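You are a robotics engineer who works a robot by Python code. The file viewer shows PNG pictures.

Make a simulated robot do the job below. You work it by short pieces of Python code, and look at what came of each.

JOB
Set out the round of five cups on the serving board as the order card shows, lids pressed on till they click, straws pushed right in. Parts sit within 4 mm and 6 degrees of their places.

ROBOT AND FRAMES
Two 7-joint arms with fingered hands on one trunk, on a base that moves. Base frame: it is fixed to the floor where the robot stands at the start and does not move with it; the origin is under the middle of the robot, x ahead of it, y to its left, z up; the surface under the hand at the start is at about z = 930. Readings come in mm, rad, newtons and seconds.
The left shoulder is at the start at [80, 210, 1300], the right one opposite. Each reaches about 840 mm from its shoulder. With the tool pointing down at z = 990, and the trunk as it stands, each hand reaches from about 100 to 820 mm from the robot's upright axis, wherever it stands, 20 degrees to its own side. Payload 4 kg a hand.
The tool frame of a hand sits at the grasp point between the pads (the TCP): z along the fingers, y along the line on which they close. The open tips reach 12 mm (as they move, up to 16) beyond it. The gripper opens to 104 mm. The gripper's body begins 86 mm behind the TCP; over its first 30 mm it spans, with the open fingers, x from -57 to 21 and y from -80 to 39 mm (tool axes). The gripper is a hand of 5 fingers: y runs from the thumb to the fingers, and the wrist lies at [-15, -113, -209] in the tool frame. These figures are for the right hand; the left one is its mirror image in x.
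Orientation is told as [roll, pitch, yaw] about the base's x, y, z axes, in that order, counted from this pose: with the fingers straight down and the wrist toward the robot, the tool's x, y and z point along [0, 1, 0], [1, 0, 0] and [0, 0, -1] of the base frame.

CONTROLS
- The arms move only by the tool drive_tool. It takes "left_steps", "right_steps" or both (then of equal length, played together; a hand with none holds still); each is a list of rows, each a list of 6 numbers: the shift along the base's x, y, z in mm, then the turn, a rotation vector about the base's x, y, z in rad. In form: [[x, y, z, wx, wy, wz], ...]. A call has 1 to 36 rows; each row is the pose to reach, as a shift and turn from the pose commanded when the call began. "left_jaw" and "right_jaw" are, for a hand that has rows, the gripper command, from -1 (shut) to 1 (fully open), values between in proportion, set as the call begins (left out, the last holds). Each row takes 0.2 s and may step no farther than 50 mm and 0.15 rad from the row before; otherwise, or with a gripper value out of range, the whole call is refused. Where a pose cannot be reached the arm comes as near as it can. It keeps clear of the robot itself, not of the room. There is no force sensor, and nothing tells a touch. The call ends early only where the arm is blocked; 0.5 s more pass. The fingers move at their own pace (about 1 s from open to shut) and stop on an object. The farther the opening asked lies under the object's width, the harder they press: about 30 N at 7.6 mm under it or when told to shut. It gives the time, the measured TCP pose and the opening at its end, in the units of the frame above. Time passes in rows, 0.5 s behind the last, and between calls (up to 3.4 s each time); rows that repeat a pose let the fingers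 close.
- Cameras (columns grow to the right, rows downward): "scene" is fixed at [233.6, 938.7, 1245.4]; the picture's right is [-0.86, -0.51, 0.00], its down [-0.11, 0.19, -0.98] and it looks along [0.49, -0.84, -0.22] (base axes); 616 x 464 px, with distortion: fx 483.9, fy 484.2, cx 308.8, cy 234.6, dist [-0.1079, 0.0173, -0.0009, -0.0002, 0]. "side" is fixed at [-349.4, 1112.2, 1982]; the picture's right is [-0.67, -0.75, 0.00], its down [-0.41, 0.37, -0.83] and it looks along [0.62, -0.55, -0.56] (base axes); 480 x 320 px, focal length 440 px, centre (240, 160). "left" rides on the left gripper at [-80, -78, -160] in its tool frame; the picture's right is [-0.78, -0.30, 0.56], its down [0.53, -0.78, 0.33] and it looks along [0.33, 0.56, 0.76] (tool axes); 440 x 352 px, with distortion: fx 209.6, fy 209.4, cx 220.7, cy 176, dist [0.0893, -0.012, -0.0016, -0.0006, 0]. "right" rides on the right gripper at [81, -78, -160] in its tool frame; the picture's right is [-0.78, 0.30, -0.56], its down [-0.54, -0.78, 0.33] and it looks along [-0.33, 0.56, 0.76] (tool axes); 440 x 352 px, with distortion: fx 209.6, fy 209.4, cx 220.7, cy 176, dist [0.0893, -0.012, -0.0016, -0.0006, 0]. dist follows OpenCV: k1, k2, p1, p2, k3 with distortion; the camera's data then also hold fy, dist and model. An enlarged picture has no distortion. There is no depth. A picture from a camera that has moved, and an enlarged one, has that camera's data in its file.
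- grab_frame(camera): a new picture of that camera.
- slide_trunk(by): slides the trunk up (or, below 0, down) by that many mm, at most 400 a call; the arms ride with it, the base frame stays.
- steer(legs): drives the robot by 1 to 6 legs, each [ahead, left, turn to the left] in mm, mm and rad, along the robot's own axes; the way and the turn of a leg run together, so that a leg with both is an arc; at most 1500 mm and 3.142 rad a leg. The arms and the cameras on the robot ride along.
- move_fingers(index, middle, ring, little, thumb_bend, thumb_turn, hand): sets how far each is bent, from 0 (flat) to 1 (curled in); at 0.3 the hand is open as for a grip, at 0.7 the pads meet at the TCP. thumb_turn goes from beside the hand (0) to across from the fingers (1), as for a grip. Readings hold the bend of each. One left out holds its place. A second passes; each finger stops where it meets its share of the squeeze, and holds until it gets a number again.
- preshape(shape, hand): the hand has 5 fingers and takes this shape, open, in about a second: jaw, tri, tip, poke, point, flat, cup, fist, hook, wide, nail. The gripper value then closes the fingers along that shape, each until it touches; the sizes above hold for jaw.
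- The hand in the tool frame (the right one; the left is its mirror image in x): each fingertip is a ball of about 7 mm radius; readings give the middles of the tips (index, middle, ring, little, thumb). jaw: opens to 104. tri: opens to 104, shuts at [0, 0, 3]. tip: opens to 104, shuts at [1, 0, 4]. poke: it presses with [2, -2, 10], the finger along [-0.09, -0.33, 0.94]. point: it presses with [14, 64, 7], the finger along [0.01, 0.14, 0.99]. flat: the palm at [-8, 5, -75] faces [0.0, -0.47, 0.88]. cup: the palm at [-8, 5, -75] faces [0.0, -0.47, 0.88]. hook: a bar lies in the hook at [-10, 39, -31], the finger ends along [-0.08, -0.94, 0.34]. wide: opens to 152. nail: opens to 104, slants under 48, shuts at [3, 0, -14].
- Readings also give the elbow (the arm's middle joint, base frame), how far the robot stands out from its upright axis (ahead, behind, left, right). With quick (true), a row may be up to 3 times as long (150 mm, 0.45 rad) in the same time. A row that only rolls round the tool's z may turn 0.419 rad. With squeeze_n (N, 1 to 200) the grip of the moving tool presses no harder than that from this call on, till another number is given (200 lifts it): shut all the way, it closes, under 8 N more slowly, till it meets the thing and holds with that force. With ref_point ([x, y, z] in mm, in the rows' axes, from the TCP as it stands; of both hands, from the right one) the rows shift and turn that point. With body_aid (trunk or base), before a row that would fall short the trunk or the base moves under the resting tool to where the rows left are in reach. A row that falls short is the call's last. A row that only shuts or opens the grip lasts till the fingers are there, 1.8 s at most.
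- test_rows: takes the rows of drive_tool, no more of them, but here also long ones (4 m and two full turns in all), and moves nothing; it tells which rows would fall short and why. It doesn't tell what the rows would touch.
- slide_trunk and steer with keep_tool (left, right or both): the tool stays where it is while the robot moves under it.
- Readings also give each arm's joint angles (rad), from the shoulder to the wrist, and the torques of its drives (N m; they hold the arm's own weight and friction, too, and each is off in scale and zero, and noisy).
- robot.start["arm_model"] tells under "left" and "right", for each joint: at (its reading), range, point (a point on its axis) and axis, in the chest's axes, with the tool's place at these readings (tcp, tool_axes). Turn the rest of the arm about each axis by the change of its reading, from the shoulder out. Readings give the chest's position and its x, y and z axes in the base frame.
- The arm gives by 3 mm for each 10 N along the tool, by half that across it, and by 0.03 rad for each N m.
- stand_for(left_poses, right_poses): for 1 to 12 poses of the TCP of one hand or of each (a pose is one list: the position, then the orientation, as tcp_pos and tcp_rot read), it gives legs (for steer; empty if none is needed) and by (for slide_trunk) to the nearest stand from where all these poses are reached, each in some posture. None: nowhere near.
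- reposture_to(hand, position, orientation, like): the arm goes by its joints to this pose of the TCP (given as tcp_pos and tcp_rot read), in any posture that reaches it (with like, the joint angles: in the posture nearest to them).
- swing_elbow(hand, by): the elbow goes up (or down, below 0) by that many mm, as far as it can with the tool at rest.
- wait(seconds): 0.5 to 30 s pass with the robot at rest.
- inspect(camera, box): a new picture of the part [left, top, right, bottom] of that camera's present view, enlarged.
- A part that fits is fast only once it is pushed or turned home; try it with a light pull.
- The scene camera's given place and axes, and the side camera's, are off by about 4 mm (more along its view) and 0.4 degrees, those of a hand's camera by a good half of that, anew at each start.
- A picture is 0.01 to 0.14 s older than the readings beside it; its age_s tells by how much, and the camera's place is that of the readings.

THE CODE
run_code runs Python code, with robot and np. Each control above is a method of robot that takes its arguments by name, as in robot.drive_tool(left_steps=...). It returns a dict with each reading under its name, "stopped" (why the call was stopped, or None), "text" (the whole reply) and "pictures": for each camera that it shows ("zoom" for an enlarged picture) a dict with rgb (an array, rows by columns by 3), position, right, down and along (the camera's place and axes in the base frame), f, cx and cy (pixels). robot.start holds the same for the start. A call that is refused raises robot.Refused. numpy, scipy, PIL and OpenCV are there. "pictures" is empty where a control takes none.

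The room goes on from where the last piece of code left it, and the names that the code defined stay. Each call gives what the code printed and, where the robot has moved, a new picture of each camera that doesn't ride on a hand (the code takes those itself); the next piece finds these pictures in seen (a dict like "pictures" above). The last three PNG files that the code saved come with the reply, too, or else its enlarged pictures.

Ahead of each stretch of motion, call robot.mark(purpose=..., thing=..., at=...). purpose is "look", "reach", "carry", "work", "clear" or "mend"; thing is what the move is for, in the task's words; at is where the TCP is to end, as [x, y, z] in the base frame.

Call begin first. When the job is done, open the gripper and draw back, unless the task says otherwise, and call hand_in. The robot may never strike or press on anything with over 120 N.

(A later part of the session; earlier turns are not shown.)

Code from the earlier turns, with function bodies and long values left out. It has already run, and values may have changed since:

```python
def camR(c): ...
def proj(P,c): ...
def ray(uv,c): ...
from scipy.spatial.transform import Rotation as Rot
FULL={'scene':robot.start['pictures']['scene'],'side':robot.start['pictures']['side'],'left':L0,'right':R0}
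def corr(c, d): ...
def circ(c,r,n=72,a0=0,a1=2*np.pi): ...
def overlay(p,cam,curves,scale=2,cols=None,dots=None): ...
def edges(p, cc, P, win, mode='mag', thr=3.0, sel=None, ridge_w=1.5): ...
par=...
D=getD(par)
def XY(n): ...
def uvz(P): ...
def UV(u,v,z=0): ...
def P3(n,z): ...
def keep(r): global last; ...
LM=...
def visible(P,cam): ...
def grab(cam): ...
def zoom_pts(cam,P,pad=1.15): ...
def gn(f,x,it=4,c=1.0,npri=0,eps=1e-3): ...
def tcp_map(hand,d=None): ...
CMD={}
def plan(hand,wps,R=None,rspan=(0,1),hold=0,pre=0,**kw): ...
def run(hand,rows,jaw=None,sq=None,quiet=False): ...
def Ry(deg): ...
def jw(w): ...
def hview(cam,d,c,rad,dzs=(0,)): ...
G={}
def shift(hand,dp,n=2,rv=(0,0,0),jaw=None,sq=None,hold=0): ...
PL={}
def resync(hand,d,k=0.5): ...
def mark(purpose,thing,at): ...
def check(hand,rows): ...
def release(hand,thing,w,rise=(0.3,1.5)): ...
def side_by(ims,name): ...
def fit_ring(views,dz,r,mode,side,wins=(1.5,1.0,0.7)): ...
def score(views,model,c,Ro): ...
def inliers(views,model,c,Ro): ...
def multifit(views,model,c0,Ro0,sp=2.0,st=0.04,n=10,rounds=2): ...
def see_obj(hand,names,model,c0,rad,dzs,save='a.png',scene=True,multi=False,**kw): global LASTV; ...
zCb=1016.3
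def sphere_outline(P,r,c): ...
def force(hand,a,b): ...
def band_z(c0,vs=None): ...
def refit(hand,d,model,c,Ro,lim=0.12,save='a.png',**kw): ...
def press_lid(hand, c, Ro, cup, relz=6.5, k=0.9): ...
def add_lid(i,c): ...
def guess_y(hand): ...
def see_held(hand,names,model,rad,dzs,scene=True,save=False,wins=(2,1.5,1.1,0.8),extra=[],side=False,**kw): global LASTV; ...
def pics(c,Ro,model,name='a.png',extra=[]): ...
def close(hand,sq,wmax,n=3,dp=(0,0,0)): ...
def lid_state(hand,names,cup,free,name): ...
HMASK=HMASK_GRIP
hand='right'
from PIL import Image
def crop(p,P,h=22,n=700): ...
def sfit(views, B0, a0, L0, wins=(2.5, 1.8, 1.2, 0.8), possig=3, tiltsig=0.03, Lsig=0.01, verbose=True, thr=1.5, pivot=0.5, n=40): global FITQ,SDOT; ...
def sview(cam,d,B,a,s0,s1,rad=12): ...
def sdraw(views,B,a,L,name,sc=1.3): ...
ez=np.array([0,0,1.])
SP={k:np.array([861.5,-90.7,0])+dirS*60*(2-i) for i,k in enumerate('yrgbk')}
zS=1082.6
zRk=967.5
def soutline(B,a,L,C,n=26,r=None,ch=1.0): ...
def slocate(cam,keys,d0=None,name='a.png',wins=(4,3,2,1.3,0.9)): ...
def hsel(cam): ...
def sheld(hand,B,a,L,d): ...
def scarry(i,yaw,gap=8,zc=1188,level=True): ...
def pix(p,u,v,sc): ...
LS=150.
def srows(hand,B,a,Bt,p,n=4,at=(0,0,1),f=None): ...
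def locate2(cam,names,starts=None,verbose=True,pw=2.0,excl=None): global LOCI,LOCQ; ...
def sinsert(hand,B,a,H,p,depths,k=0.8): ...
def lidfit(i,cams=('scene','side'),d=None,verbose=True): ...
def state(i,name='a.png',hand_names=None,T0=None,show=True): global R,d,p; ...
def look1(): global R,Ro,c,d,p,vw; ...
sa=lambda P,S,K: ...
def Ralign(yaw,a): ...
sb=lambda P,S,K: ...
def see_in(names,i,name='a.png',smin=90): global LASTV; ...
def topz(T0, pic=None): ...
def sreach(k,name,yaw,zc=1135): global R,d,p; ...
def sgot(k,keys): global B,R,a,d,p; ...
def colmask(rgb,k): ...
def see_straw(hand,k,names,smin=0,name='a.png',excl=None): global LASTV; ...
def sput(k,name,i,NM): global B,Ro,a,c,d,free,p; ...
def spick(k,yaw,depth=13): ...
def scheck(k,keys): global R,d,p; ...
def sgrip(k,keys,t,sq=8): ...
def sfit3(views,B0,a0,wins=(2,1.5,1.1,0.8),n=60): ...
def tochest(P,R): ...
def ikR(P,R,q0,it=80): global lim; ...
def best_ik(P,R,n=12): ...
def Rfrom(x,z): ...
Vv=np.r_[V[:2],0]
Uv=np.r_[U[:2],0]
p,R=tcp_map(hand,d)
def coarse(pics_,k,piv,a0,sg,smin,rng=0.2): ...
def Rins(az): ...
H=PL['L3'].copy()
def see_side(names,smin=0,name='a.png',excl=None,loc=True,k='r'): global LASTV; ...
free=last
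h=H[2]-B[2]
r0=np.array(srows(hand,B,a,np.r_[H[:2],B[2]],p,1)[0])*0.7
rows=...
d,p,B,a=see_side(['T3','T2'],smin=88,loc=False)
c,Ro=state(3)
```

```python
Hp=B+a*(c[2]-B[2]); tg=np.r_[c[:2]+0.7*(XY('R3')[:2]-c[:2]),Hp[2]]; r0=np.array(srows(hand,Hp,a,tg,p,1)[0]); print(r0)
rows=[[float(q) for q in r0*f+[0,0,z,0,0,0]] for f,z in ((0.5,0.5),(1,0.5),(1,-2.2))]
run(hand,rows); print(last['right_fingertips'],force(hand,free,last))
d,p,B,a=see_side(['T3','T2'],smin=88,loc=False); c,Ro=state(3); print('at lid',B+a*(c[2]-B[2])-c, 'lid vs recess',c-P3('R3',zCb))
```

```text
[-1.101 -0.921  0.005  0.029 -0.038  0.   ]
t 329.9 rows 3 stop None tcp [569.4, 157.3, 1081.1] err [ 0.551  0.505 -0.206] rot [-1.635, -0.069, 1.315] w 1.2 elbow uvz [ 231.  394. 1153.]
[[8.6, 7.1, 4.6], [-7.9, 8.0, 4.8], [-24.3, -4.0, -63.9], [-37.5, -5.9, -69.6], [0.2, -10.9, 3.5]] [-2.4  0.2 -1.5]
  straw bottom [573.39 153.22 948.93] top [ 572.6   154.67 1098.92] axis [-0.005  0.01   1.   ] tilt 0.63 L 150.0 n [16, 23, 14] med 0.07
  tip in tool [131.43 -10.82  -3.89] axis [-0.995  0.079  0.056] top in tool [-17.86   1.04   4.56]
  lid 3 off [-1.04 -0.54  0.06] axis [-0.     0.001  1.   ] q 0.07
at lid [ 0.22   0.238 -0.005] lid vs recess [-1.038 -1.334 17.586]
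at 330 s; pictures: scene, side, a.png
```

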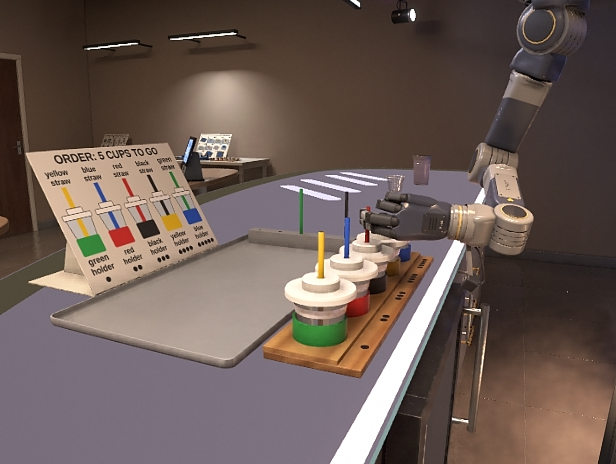

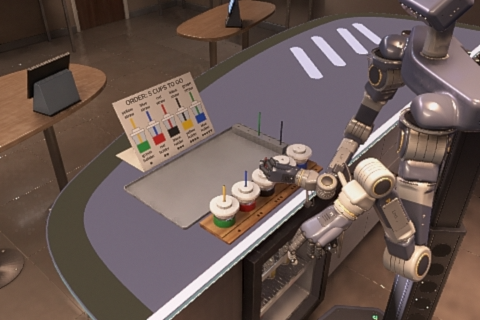

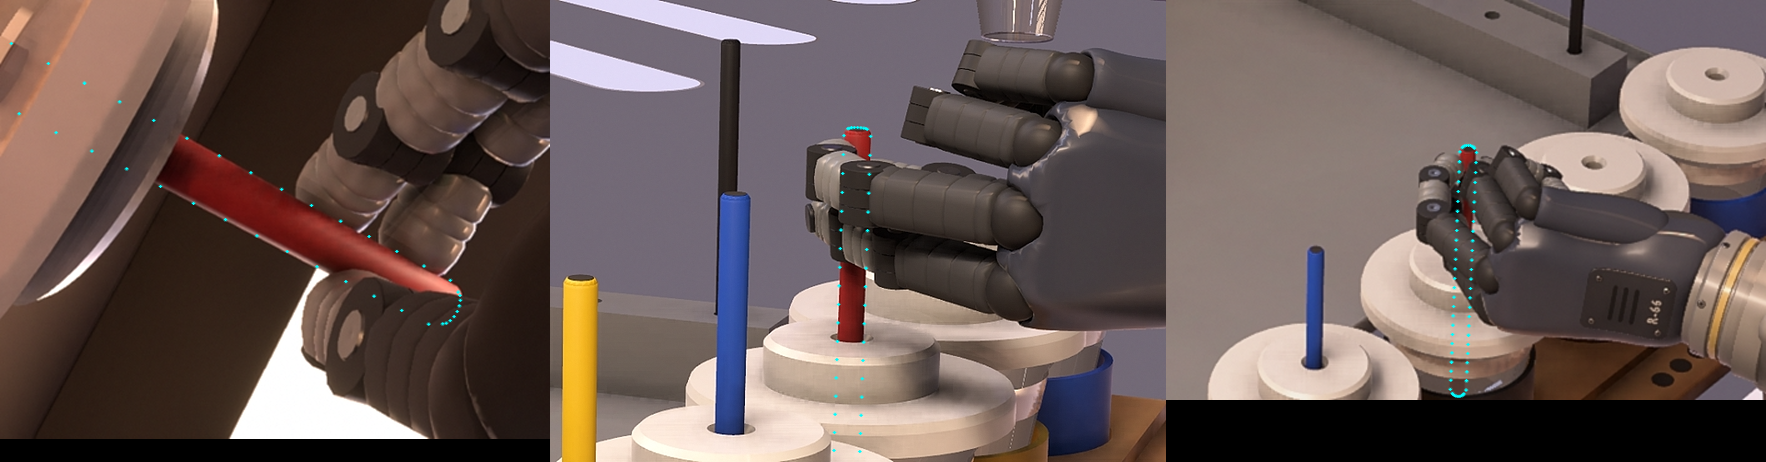

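```python
PL['S3']=(B.copy(),a.copy()); PL['L3']=c.copy(); add_lid(3,c); LM['T3']=[x for x in LM['T3'] if x[1]!='rLh']
def RP(az): return Rfrom(-ez,np.cos(np.radians(az))*Vv-np.sin(np.radians(az))*Uv)
def seq_rows(seq):
    p0,R0_=CMD[hand]; return [[float(q) for q in np.r_[P_-p0,Rot.from_matrix(R_@R0_.T).as_rotvec()]] for P_,R_ in seq]
def test_seq(azk,az4,azg,az5,show=False):
    p0,R0_=CMD[hand]; seq=[(p0+[0,0,60],R0_)]
    for k,azp,i,azi in (('k',azk,4,az4),('g',azg,5,az5)):
        s=SP[k][:2]; h=PL[f'L{i}'][:2]
        seq+=[(np.r_[s,1140],RP(azp)),(np.r_[s,1064],RP(azp)),(np.r_[s,1150],RP(azp)),(np.r_[h,1185],RP(azi)),(np.r_[h,1079],RP(azi)),(np.r_[h,1140],RP(azi))]
    t=robot.test_rows(right_steps=seq_rows(seq))['text'].split('\n'); print((azk,az4,azg,az5),t[0][:400])
    if show:
        q=np.array(last['right_joint angles']); prev=(p0,R0_)
        for P_,R_ in seq:
            for f in (0.25,0.5,0.75,1):
                Ri=Rot.from_rotvec(f*Rot.from_matrix(R_@prev[1].T).as_rotvec()).as_matrix()@prev[1]; q,e,er,pts=ikR(prev[0]+f*(P_-prev[0]),Ri,q,25)
            prev=(P_,R_); print('   tcp',uvz(P_).round(),'cam',uvz(P_+R_@[81,-78,-160]).round(),'wrist',uvz(pts[5]).round(),'elbow',uvz(pts[3]).round(),q.round(1),round(e,1))
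for azs in ((20,-10,10,-10),(25,0,15,0),(10,-22,0,-22),(30,10,20,10),(20,20,20,20)): test_seq(*azs,show=azs in((20,-10,10,-10),(20,20,20,20)))
print(last['right_joint angles'],uvz(np.array(last['right_elbow'])))
```

```text
(20, -10, 10, -10) right hand would fall short: row 2, 3, 4, 5, 6, 7, 8, 11, 12, 13 (row 2: joint 3 at its end (1 is at the shoulder); short by 242.0 mm and 0.559 rad; another posture of the arm reaches the last pose; with body_aid the robot looks for a place from which the rows are in reach)
   tcp [ -82.  584. 1141.] cam [ -74.  414. 1045.] wrist [ -55.  347. 1136.] elbow [ 235.  419. 1167.] [ 1.   0.5 -2.2  1.7 -1.3 -1.5  0.2] 0.0
   tcp [ 202.  723. 1140.] cam [ 330.  599. 1059.] wrist [ 380.  565. 1155.] elbow [ 437.  413. 1408.] [ 1.8  1.4 -2.6  1.3 -2.3 -1.2  2. ] 0.0
   tcp [ 202.  723. 1064.] cam [330. 599. 983.] wrist [ 380.  565. 1079.] elbow [ 420.  417. 1338.] [ 1.7  1.2 -2.6  1.1 -2.4 -1.2  2. ] 0.1
   tcp [ 202.  723. 1150.] cam [ 330.  599. 1069.] wrist [ 380.  565. 1165.] elbow [ 438.  412. 1418.] [ 1.8  1.5 -2.6  1.4 -2.3 -1.2  2. ] 0.0
   tcp [  32.  589. 1185.] cam [  81.  418. 1104.] wrist [  98.  393. 1218.] elbow [ 384.  444. 1295.] [ 1.6  1.  -2.6  2.2 -1.3 -1.4  0.4] 65.8
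   tcp [  32.  589. 1079.] cam [ 81. 418. 998.] wrist [ 103.  428. 1126.] elbow [ 376.  399. 1248.] [ 1.7  0.9 -2.6  1.8 -1.5 -1.3  0.6] 120.2
   tcp [  32.  589. 1140.] cam [  81.  418. 1059.] wrist [  98.  409. 1181.] elbow [ 383.  426. 1275.] [ 1.6  1.  -2.6  2.  -1.4 -1.4  0.5] 92.4
   tcp [ 201.  843. 1140.] cam [ 306.  699. 1059.] wrist [ 349.  656. 1155.] elbow [ 408.  458. 1373.] [ 1.6  1.3 -2.4  1.1 -2.2 -1.   2.1] 0.0
   tcp [ 201.  843. 1064.] cam [306. 699. 983.] wrist [ 349.  656. 1079.] elbow [ 378.  464. 1308.] [ 1.5  1.1 -2.3  0.8 -2.3 -1.1  2.1] 0.0
   tcp [ 201.  843. 1150.] cam [ 306.  699. 1069.] wrist [ 349.  656. 1165.] elbow [ 411.  456. 1380.] [ 1.6  1.4 -2.3  1.1 -2.2 -1.   2.1] 0.0
   tcp [ 144.  590. 1185.] cam [ 193.  419. 1104.] wrist [ 190.  422. 1243.] elbow [ 447.  380. 1392.] [ 1.9  1.4 -2.6  2.2 -1.7 -1.2  0.8] 154.7
   tcp [ 144.  590. 1079.] cam [193. 419. 998.] wrist [ 192.  456. 1149.] elbow [ 428.  374. 1317.] [ 1.9  1.1 -2.6  1.9 -1.8 -1.3  0.9] 174.1
   tcp [ 144.  590. 1140.] cam [ 193.  419. 1059.] wrist [ 190.  438. 1205.] elbow [ 441.  378. 1359.] [ 1.9  1.3 -2.6  2.1 -1.7 -1.3  0.8] 165.6
(25, 0, 15, 0) right hand would fall short: row 2, 3, 4, 5, 6, 7, 8, 11, 12, 13 (row 2: joint 3 at its end (1 is at the shoulder); short by 246.0 mm and 0.646 rad; another posture of the arm reaches the last pose; with body_aid the robot looks for a place from which the rows are in reach)
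(10, -22, 0, -22) right hand would fall short: row 2, 3, 4, 5, 6, 7, 8, 11, 12, 13 (row 2: joint 3 at its end (1 is at the shoulder); short by 233.0 mm and 0.419 rad; another posture of the arm reaches the last pose; with body_aid the robot looks for a place from which the rows are in reach)
(30, 10, 20, 10) right hand would fall short: row 2, 3, 4, 5, 6, 7, 8, 11, 12, 13 (row 2: joint 3 at its end (1 is at the shoulder); short by 249.0 mm and 0.716 rad; another posture of the arm reaches the last pose; with body_aid the robot looks for a place from which the rows are in reach)
(20, 20, 20, 20) right hand would fall short: row 2, 3, 4, 5, 6, 7, 8, 11, 12, 13 (row 2: joint 3 at its end (1 is at the shoulder); short by 242.0 mm and 0.559 rad; another posture of the arm reaches the last pose; with body_aid the robot looks for a place from which the rows are in reach)
   tcp [ -82.  584. 1141.] cam [ -74.  414. 1045.] wrist [ -55.  347. 1136.] elbow [ 235.  419. 1167.] [ 1.   0.5 -2.2  1.7 -1.3 -1.5  0.2] 0.0
   tcp [ 202.  723. 1140.] cam [ 330.  599. 1059.] wrist [ 380.  565. 1155.] elbow [ 437.  413. 1408.] [ 1.8  1.4 -2.6  1.3 -2.3 -1.2  2. ] 0.0
   tcp [ 202.  723. 1064.] cam [330. 599. 983.] wrist [ 380.  565. 1079.] elbow [ 420.  417. 1338.] [ 1.7  1.2 -2.6  1.1 -2.4 -1.2  2. ] 0.1
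   tcp [ 202.  723. 1150.] cam [ 330.  599. 1069.] wrist [ 380.  565. 1165.] elbow [ 438.  412. 1418.] [ 1.8  1.5 -2.6  1.4 -2.3 -1.2  2. ] 0.0
   tcp [  32.  589. 1185.] cam [ 160.  465. 1104.] wrist [ 205.  444. 1208.] elbow [ 445.  380. 1377.] [ 1.9  1.3 -2.6  2.1 -2.  -0.7  1.2] 24.3
   tcp [  32.  589. 1079.] cam [160. 465. 998.] wrist [ 201.  466. 1113.] elbow [ 420.  371. 1296.] [ 1.9  1.1 -2.6  1.7 -2.3 -0.8  1.4] 58.9
   tcp [  32.  589. 1140.] cam [ 160.  465. 1059.] wrist [ 202.  455. 1169.] elbow [ 436.  377. 1340.] [ 1.9  1.2 -2.6  1.9 -2.2 -0.8  1.3] 42.3
   tcp [ 201.  843. 1140.] cam [ 329.  719. 1059.] wrist [ 379.  685. 1155.] elbow [ 394.  475. 1370.] [ 1.5  1.3 -2.4  0.9 -2.4 -1.2  2.3] 0.0
   tcp [ 201.  843. 1064.] cam [329. 719. 983.] wrist [ 379.  685. 1079.] elbow [ 357.  482. 1300.] [ 1.4  1.1 -2.3  0.5 -2.4 -1.3  2.3] 0.0
   tcp [ 201.  843. 1150.] cam [ 329.  719. 1069.] wrist [ 379.  685. 1165.] elbow [ 398.  474. 1378.] [ 1.5  1.3 -2.4  0.9 -2.4 -1.2  2.3] 0.0
   tcp [ 144.  590. 1185.] cam [ 272.  466. 1104.] wrist [ 285.  482. 1223.] elbow [ 449.  381. 1453.] [ 1.9  1.6 -2.6  1.9 -2.3 -1.1  1.6] 85.6
   tcp [ 144.  590. 1079.] cam [272. 466. 998.] wrist [ 285.  497. 1123.] elbow [ 440.  378. 1351.] [ 1.9  1.2 -2.6  1.6 -2.5 -1.1  1.6] 97.6
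   tcp [ 144.  590. 1140.] cam [ 272.  466. 1059.] wrist [ 284.  490. 1182.] elbow [ 449.  381. 1408.] [ 1.9  1.4 -2.6  1.8 -2.4 -1.1  1.6] 93.0
[1.134, 0.363, -2.276, 1.473, -1.412, -1.484, 0.356] [ 230.896  393.583 1153.2  ]
at 330 s; pictures: scene, side
```

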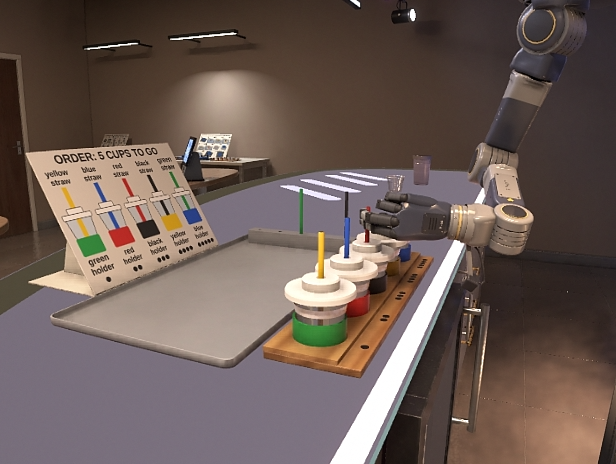

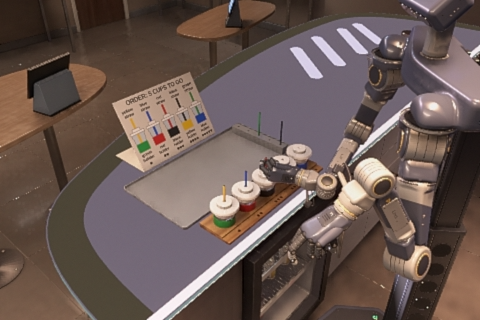

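```python
HP=[((9,22,4),9),((-9,22,4),9),((0,-22,3),9),((9,45,-35),11),((-9,48,-35),11),((8,50,-78),16),((-15,48,-78),16),((-40,40,-85),16),((-30,20,-35),14),((-42,15,-45),13),((0,-40,-30),12),((3,-45,-70),22),((-15,-20,-100),42),((-15,-70,-150),42),((-15,-113,-209),55),((81,-78,-160),34),((50,-85,-165),20)]
def clear_rows(rows,skip=()):
    p0,R0_=CMD[hand]; worst=(1e9,)
    obs=[(f'lid{i}',PL[f'L{i}'][:2],50.5,1020) for i in range(1,6)]+[(f'knob{i}',PL[f'L{i}'][:2],27,1034) for i in range(1,6)]+[(f'S{i}',PL[f'L{i}'][:2],4,1099) for i in range(1,6) if f'S{i}' in PL]+[(k,SP[k][:2],4,zS) for k in RACK]
    A=np.vstack([np.zeros(6),rows]); A=np.array([A[j]+(A[j+1]-A[j])*f for j in range(len(A)-1) for f in (.33,.66,1)]); out={}
    for r_ in A:
        P_=p0+r_[:3]; R_=Rot.from_rotvec(r_[3:]).as_matrix()@R0_
        for t_,rad in HP:
            Q=P_+R_@t_
            for n,xy,ro,zt in obs:
                if n in skip: continue
                dist=np.hypot(max(0,np.linalg.norm(Q[:2]-xy)-ro),max(0,Q[2]-zt))-rad
                if dist<out.get(n,(1e9,))[0]: out[n]=(round(dist,1),t_)
    return sorted(out.items(),key=lambda o:o[1][0])[:4]
RACK=['k','g']
AX=np.array([0,0.03,-1.]); AX/=np.linalg.norm(AX); GS=np.array([0.3,1.3,4.])
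pt,Rt=spick('k',18,15); pt=pt+[-1.0,1.2,0]
sav=CMD[hand]; rel=[[0.,0.,float(z),0.,0.,0.] for z in (0.3,1.5,10,28,50)]; print(clear_rows(rel))
CMD[hand]=(sav[0]+[0,0,50],sav[1])
rows=plan(hand,[UV(-70,610,1185),UV(90,700,1185),np.r_[pt[:2],1140],pt],Rt,rspan=(0.05,0.68),rad=[40,60,28],vend=6,acc=10,vmax=32); print(len(rows),clear_rows(rows))
CMD[hand]=sav
print(robot.test_rows(right_steps=rel+[[r_[0],r_[1],r_[2]+50,*r_[3:]] for r_ in rows])['text'].split('\n')[0])
```

```text
[('S3', (np.float64(7.1), (0, -22, 3))), ('knob3', (np.float64(31.3), (9, 22, 4))), ('lid2', (np.float64(38.7), (8, 50, -78))), ('knob2', (np.float64(39.1), (8, 50, -78)))]
27 [('k', (np.float64(8.7), (-9, 22, 4))), ('S3', (np.float64(24.1), (9, 22, 4))), ('S2', (np.float64(48.7), (9, 45, -35))), ('g', (np.float64(63.2), (-9, 48, -35)))]
every row is in reach
at 330 s; pictures: scene, side
```

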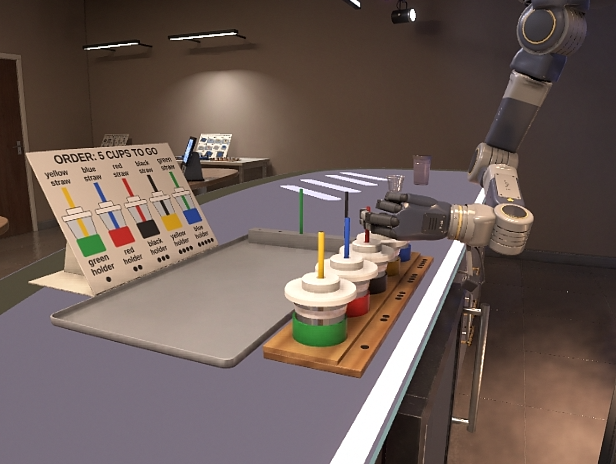

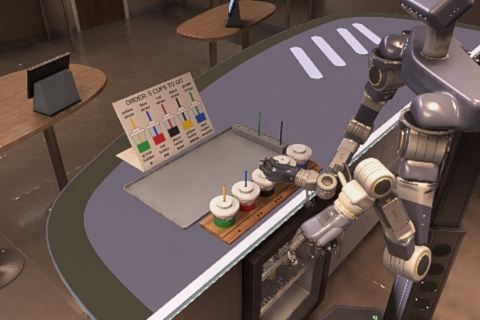

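```python
release(hand,'red straw',28,rise=(0.3,1.5,10,28,50))
mark('reach','black straw',pt); run(hand,rows); print(last['right_fingertips'],last['right_joint angles'])
def scheck(k,keys):
    global d,p,R
    d=slocate(hand,keys,D[hand]+np.r_[-0.8,-0.3,-0.3,0,0,0]); p,R=tcp_map(hand,d); t=R.T@(np.r_[SP[k][:2],zS]-p); ax=R.T@ez; q=t+ax*(4-t[2])/ax[2]
    print('tcp',p,'straw top in tool',t.round(2),'at pinch',q.round(2))
    grab('scene'); vs=hview('scene',D['scene'],p,45,(30,-20)); tips=np.array(last['right_fingertips'])[[0,1,4]]
    side_by([overlay(vs,None,[sphere_outline(p+R@w,7.5,vs) for w in tips]+[soutline(np.r_[SP[k][:2],1000],ez,zS-1000,vs['position'])[0]],1.3)],'b.png'); return q
t=scheck('k','kg')
```

```text
t 338.8 rows 27 stop None tcp [741.4, -105.3, 1069.3] err [0.971 1.16  1.241] rot [-0.004, -0.027, 0.444] w 27.1 elbow uvz [ 249.  339. 1147.]
[[8.8, 21.1, 5.2], [-8.9, 21.7, 3.9], [-23.9, -6.8, -56.5], [-35.8, -7.8, -62.1], [-0.4, -22.3, 3.2]] [1.578, 0.374, -0.843, 1.714, 0.515, -1.311, -0.332]
  slocate n 69 med 0.06 d [-0.44  0.13 -5.4 ] [-0.09  0.04 -0.04]
tcp [ 741.251 -106.384 1068.395] straw top in tool [ -0.99   1.46 -14.16] at pinch [-0.91  0.91  4.  ]
at 339 s; pictures: scene, side, a.png, b.png
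```

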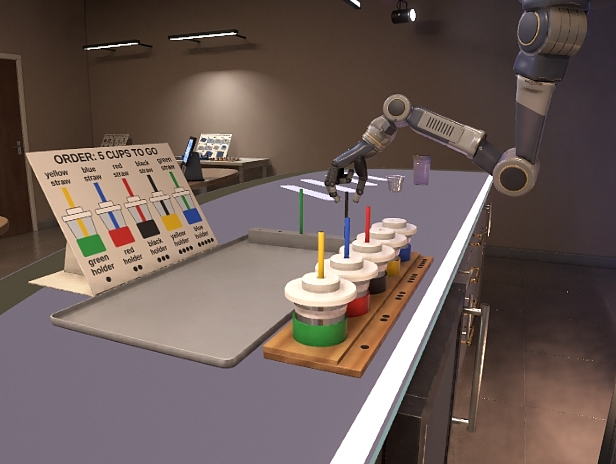

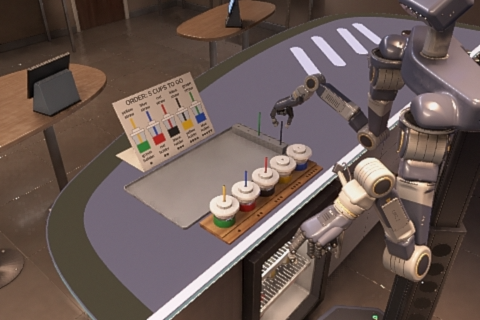

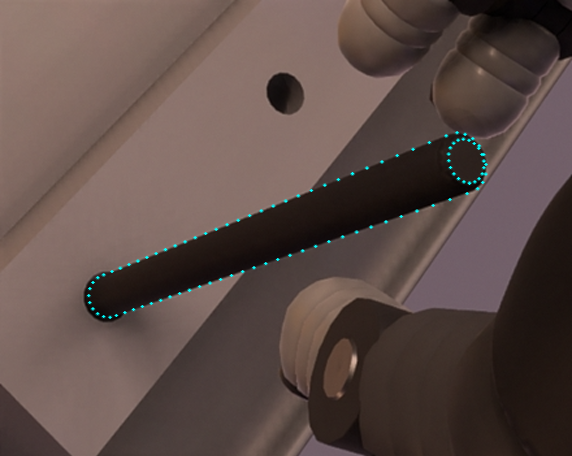

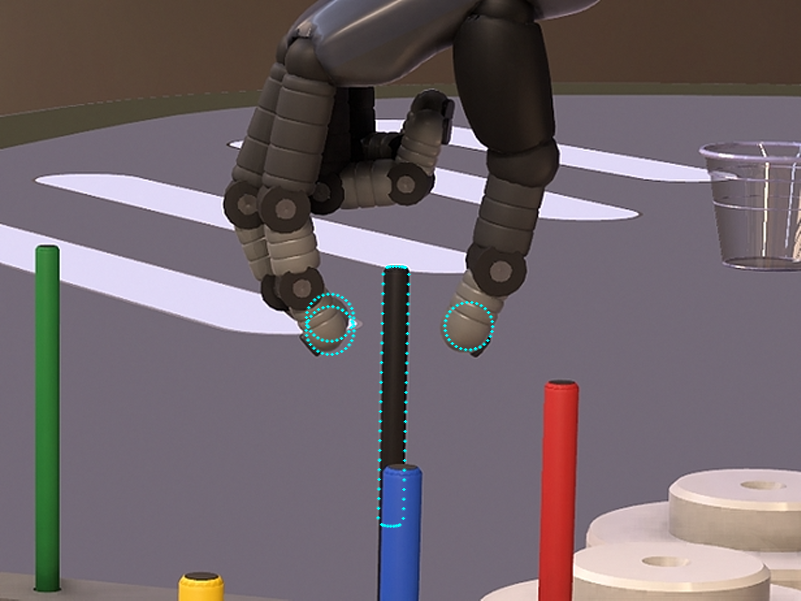

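```python
e=R@((t-np.array([0.1,1.3,4]))*[1,1,0])*[1,1,0]*0.7
def vclose(e,w=0.3,sq=3):
    r=run(hand,[[float(e[0]),float(e[1]),0.,0.,0.,0.]]*4,jaw=jw(w),sq=sq)
    for k in range(3):
        tp=np.array(r['right_fingertips']); dist=(tp[0,1]+tp[1,1])/2-tp[4,1]; print('  tips',tp[[0,1,4]].tolist(),'dist %.1f'%dist,r['right_bend'])
        if dist<19.5: break
        r=keep(robot.wait(seconds=0.5))
vclose(e)
def sgot(k,keys,sth=85):
    global d,p,R,B,a
    if keys: d=slocate(hand,keys,d,name=None)
    else: grab(hand)
    p,R=tcp_map(hand,d); B0=np.r_[SP[k][:2],zRk]; grab('scene')
    vw=[(corr(zoom_pts(hand,np.vstack([circ(B0+ez*s,12,12) for s in (0,118)]),1.1),d),lambda P,S,K:(K!=1)&((S<62)|(S>109))),(sview('scene',D['scene'],B0,ez,0,135),lambda P,S,K:(K!=1)&(((S<sth)&(S>(58 if k=='k' else 0)))|(K==2)))]
    B,a,L=sfit(vw,B0,ez,zS-zRk,pivot=0.8,n=60); sdraw(vw,B,a,L,'a.png',1.6); B=B+a*L-a*LS; sheld(hand,B,a,LS,d)
    q=G[hand][0]+G[hand][1]*(4-G[hand][0][2])/G[hand][1][2]; tp=np.array(last['right_fingertips'])[[0,1,4]]; print('  at pinch',q.round(2),'dist to tips',[round(float(np.linalg.norm(np.cross(w-q,G[hand][1]))),1) for w in tp])
sgot('k','')
```

```text
t 340.7 rows 4 stop None tcp [740.6, -104.1, 1068.4] err [0.112 3.114 0.341] rot [-0.004, -0.027, 0.444] w 0.0 elbow uvz [ 248.  338. 1144.]
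  tips [[9.2, 3.1, 4.3], [-9.5, 6.0, 4.8], [0.2, -6.4, 3.4]] dist 10.9 [0.69, 0.7, 0.98, 0.99, 0.7, 1.0]
  straw bottom [ 743.75 -106.54  967.94] top [ 745.14 -106.22 1083.03] axis [0.012 0.003 1.   ] tilt 0.71 L 115.1 n [72, 37] med 0.03
  tip in tool [ -0.87  -0.64 135.35] axis [-0.008  0.041 -0.999] top in tool [ -2.07   5.45 -14.52]
  at pinch [-1.92  4.7   4.  ] dist to tips [11.2, 7.7, 11.3]
at 341 s; pictures: scene, side, a.png
```

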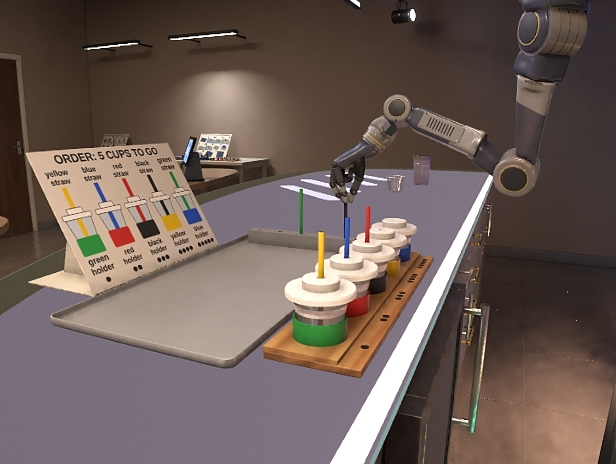

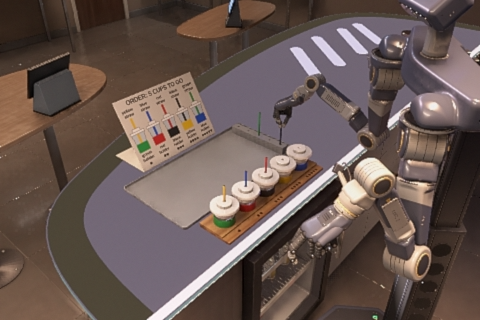

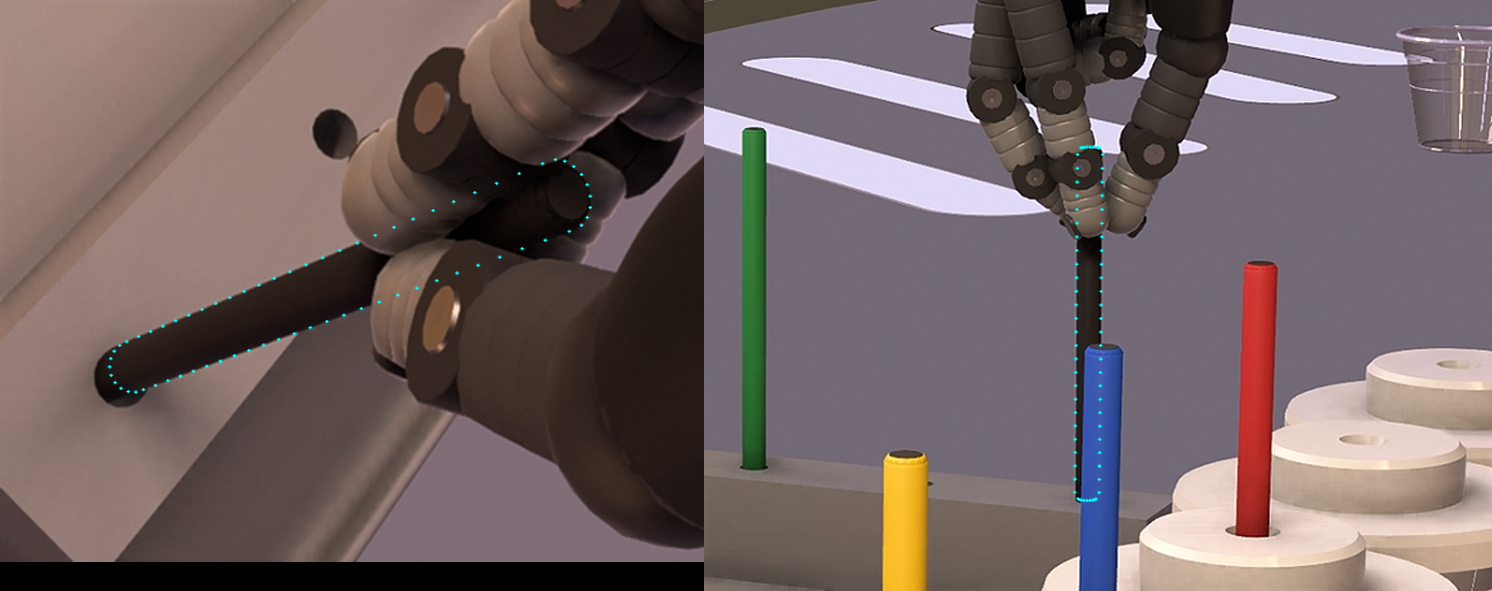

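```python
mark('mend','black straw',CMD[hand][0])
r=keep(robot.preshape(shape='tip',hand='right')); print(r['right_fingertips'],r['right_tcp_pos'])
def rackfit(k,name='a.png'):
    grab('scene'); grab('side'); B0=np.r_[SP[k][:2],970.]
    vw=[(sview('scene',D['scene'],B0,ez,0,115),lambda P,S,K:(K!=1)&(S>(56 if k=='k' else 3))),(sview('side',D['side'],B0,ez,0,115),lambda P,S,K:(K!=1)&(S>3)&(S<70))]
    o=sfit(vw,B0,ez,112.5,pivot=0.5); return o
rackfit('g')
t=scheck('k','kg')
```

```text
[[2.1, 57.2, 2.9], [-8.2, -4.5, -46.0], [-25.1, -7.4, -57.8], [-37.4, -8.1, -61.2], [0.2, -55.9, 2.6]] [740.7, -104.0, 1068.4]
  straw bottom [861.47 -90.63 970.37] top [ 861.24  -90.41 1082.87] axis [-0.002  0.002  1.   ] tilt 0.16 L 112.5 n [83, 48] med 0.03
  slocate n 50 med 0.44 d [-1.58  2.27 -5.33] [-0.11  0.03 -0.03]
tcp [ 738.097 -107.502 1066.867] straw top in tool [ -1.34   4.81 -15.6 ] at pinch [-1.24  4.25  4.  ]
at 345 s; pictures: scene, side, a.png, b.png
```

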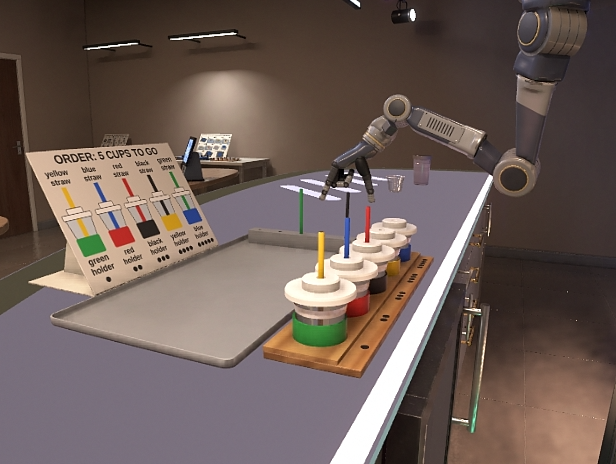

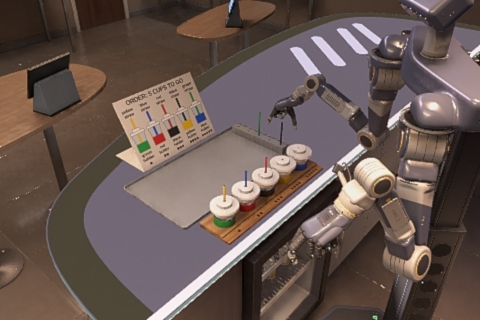

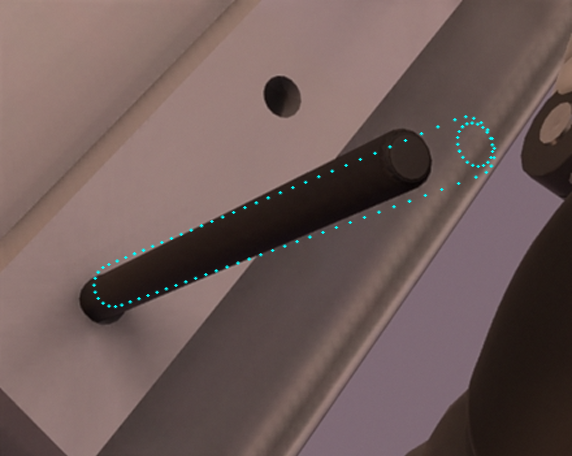

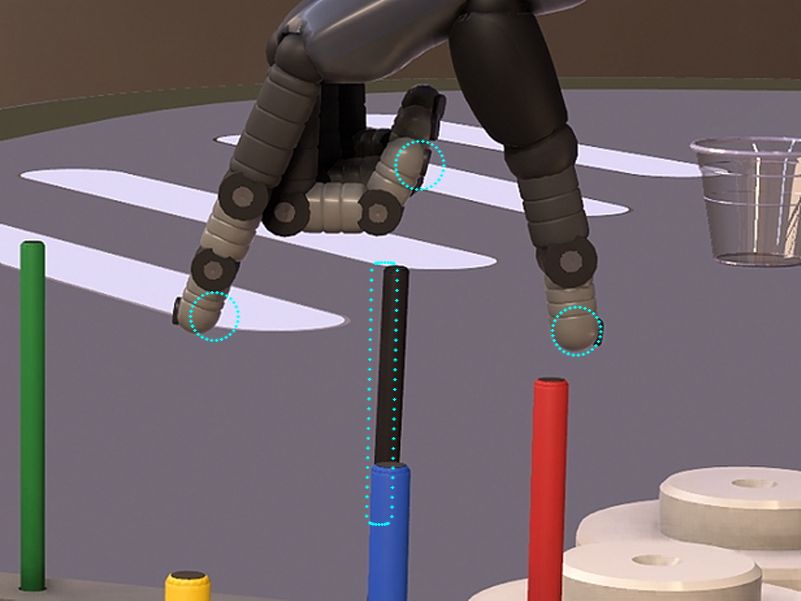

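```python
def rlocate(cam,holes,straws,d0=None,name='a.png',rh=5.0,wins=(3,2,1.3,0.9),fitr=False):
    grab(cam); items=[]; d0=np.array(D[cam]+np.r_[-0.8,-0.3,-0.5,0,0,0] if d0 is None else d0)
    for k in straws:
        P,S,K,ok=soutline(np.r_[SP[k][:2],zRk-1],ez,zS-zRk+1,FULL[cam]['position'],30); vis=visible(P,cam)
        if vis.mean()>0.2: items.append((zoom_pts(cam,P[vis],1.35),P,ok&vis&(K!=1),'mag',k))
    for k in holes:
        P=circ(np.r_[SP[k][:2],zRk],rh,28); vis=visible(P,cam)
        if vis.mean()>0.5: items.append((zoom_pts(cam,P,2),P,vis,'+',k))
    sg=np.array([1.5,1.5,1.0,.001,.001,.001]); x=np.zeros(6)
    for w in wins:
        ms=[]
        for p,C,sel,mode,n in items:
            cc=corr(p,d0+x*sg); ppm=p['f']/((C.mean(0)-cc['position'])@camR(cc)[2]); i,M,N=edges(p,cc,C,max(w*ppm,1.5),mode,2.0,sel)
            if len(i): ms.append((p,C[i],M,N,ppm,0.3))
        f=lambda x: np.concatenate([x*2]+[np.sum((proj(C,corr(p,d0+x*sg))-M)*N,1)/ppm/sd for p,C,M,N,ppm,sd in ms])
        x,r=gn(f,x,3,max(1,w*1.5),6)
    d=d0+x*sg; print('  rlocate',[(it[4],it[3]) for it in items],'n',len(r),'med %.2f'%(np.median(np.abs(r[6:]))*0.3),'d',d[:3].round(2),np.degrees(d[3:]).round(2),'mean res',[round(float(np.mean(np.sum((proj(C,corr(p,d))-M)*N,1)/ppm)),2) for p,C,M,N,ppm,sd in ms])
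    if name: side_by([overlay(corr(it[0],d),None,[it[1]],1.0) for it in items[:4]],name)
    return d
HM=HMASK
d=rlocate(hand,'kbry','g'); p,R=tcp_map(hand,d); print(p)
Image.fromarray(FULL['right']['rgb']).resize((1100,880),Image.LANCZOS).save('b.png')
```

```text
rlocate [('g', 'mag'), ('k', '+'), ('b', '+')] n 64 med 0.27 d [-0.26 -0.42 -5.54] [-0.09  0.03 -0.07] mean res [0.06, 0.03, 0.29]
[ 740.031 -106.041 1068.739]
at 347 s; pictures: a.png, b.png
```

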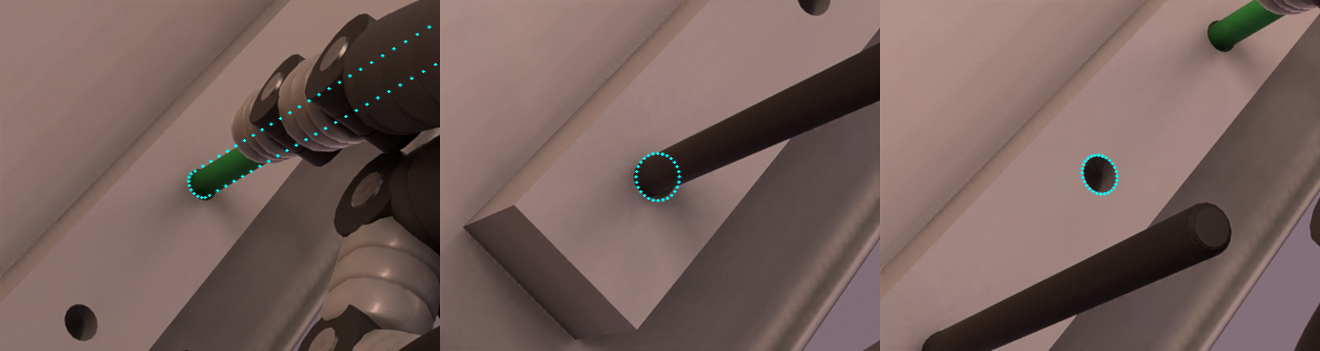

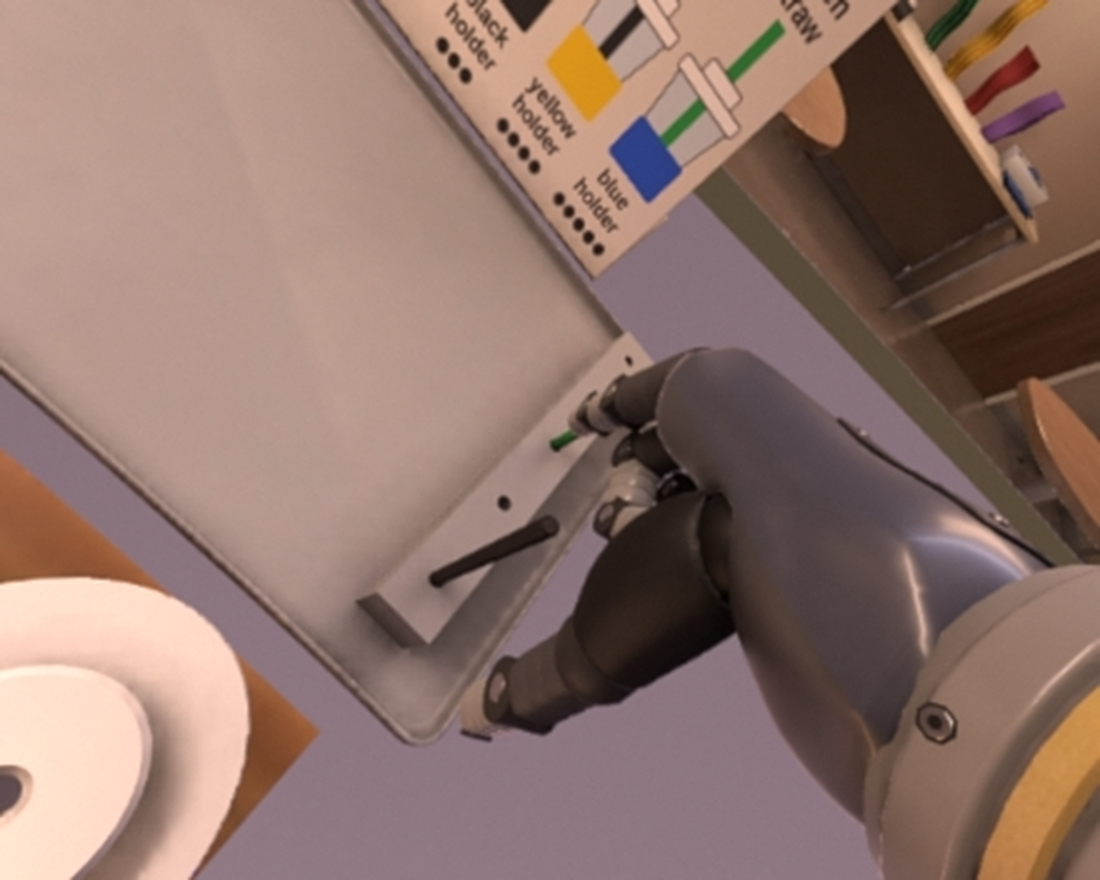

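```python
def kfit(k,d,B0=None,a0=ez,name='a.png',closed=False):
    p,R=tcp_map(hand,d); grab('scene'); L0=zS-zRk
    B0=np.r_[SP[k][:2],zRk] if B0 is None else B0
    vh=corr(zoom_pts(hand,np.vstack([circ(B0+ez*s,14,12) for s in (0,118)]),1.1),d); vs=sview('scene',D['scene'],B0,ez,40,135)
    smin=58 if k=='k' else 40
    vw=[(vh,lambda P,S,K:(K!=1)&(S>4)&(((S<62)|(S>109)) if closed else True)),(vs,lambda P,S,K:(K!=1)&(S>smin)&(((S<85)|(S>109)) if closed else True))]
    B,a,L=sfit(vw,B0,a0,L0,pivot=0.0,n=60,wins=(2.5,1.8,1.2,0.8),possig=1.5); sdraw(vw,B,a,L,name,1.6); T=B+a*L
    sheld(hand,T-a*LS,a,LS,d); q=G[hand][0]+G[hand][1]*(3.7-G[hand][0][2])/G[hand][1][2]; print('  tcp',p.round(2),'at pinch',q.round(2)); return B,a,q
d5=locate2(hand,['T5'],starts=[d]); p,R=tcp_map(hand,d5); print(p)
a0=R@np.array([0.045,-0.0,0])+ez; a0/=np.linalg.norm(a0)
KB,Ka,t=kfit('k',d5,None,a0)
```

```text
locate right ['T5'] n 58 med 0.15 d [-1.49  0.45 -3.75] [-0.12  0.02 -0.05]
[ 740.014 -106.197 1066.366]
  straw bottom [ 739.54 -105.42  967.42] top [ 739.65 -101.86 1082.46] axis [0.001 0.031 1.   ] tilt 1.77 L 115.1 n [113, 33] med 0.06
  tip in tool [  0.62  -4.36 133.76] axis [ 0.022  0.042 -0.999] top in tool [  3.99   1.98 -16.07]
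  tcp [ 740.01 -106.2  1066.37] at pinch [3.55 1.14 3.7 ]
at 350 s; pictures: a.png
```

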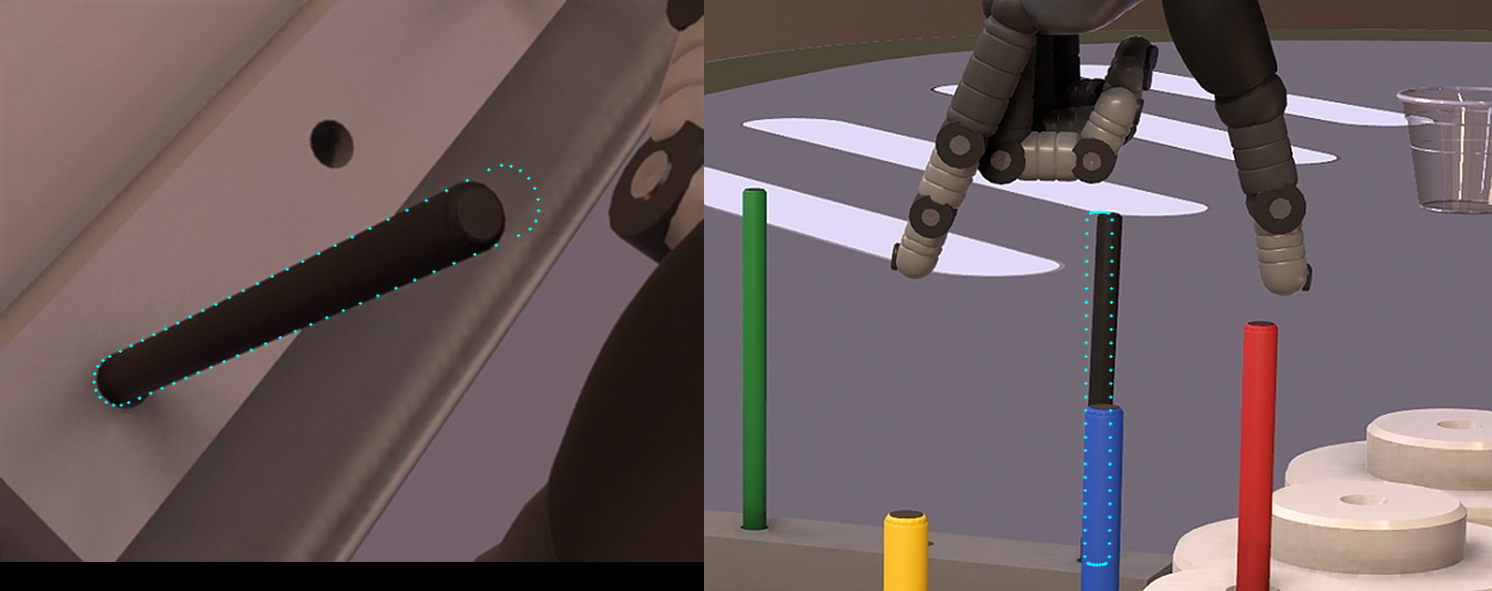

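```python
for k in 'kbry': par['xO'+k],par['yO'+k]=SP[k][:2]; LM['O'+k]=[('zO','rO','+',28)]
par['zO']=zRk; par['rO']=5.25
d=locate2(hand,['T5','Ob','Ok','Oy'],starts=[d,d5,D[hand]]); p,R=tcp_map(hand,d); print(p)
side_by([overlay(corr(q,d),None,[it[1] for it in LOCI],1.3) for q in {id(it[0]):it[0] for it in LOCI}.values()][:3],'b.png')
vh=corr(zoom_pts(hand,np.vstack([circ(np.r_[SP['k'][:2],zRk]+ez*s,14,12) for s in (0,118)]),1.1),d)
rr=ray(np.array([477,214])/1.6,vh); T=vh['position']+rr*(zS-vh['position'][2])/rr[2]; print(T,R.T@(T-p))
B0=np.r_[SP['k'][:2],zRk]; a0=(T-B0)/np.linalg.norm(T-B0)
KB,Ka,t=kfit('k',d,B0+a0*[30,30,0],(T-B0-a0*[30,30,0])/np.linalg.norm(T-B0))
```

```text
locate right ['Ob', 'Ok', 'T5'] n 101 med 0.28 d [-1.1   0.05 -4.68] [-0.13  0.12 -0.04]
[ 739.97  -106.249 1067.586]
[ 734.873 -100.487 1082.6  ] [  7.291  -1.715 -15.117]
  straw bottom [ 741.72 -106.17  968.02] top [ 735.33 -100.73 1082.62] axis [-0.056  0.047  0.996] tilt 5.34 L 115.1 n [121, 65] med 0.03
  tip in tool [ -2.14  -1.23 134.35] axis [ 0.06  -0.001 -0.997] top in tool [  6.88  -1.4  -15.13]
  tcp [ 739.97 -106.25 1067.59] at pinch [ 5.74 -1.38  3.7 ]
at 355 s; pictures: b.png, a.png
```

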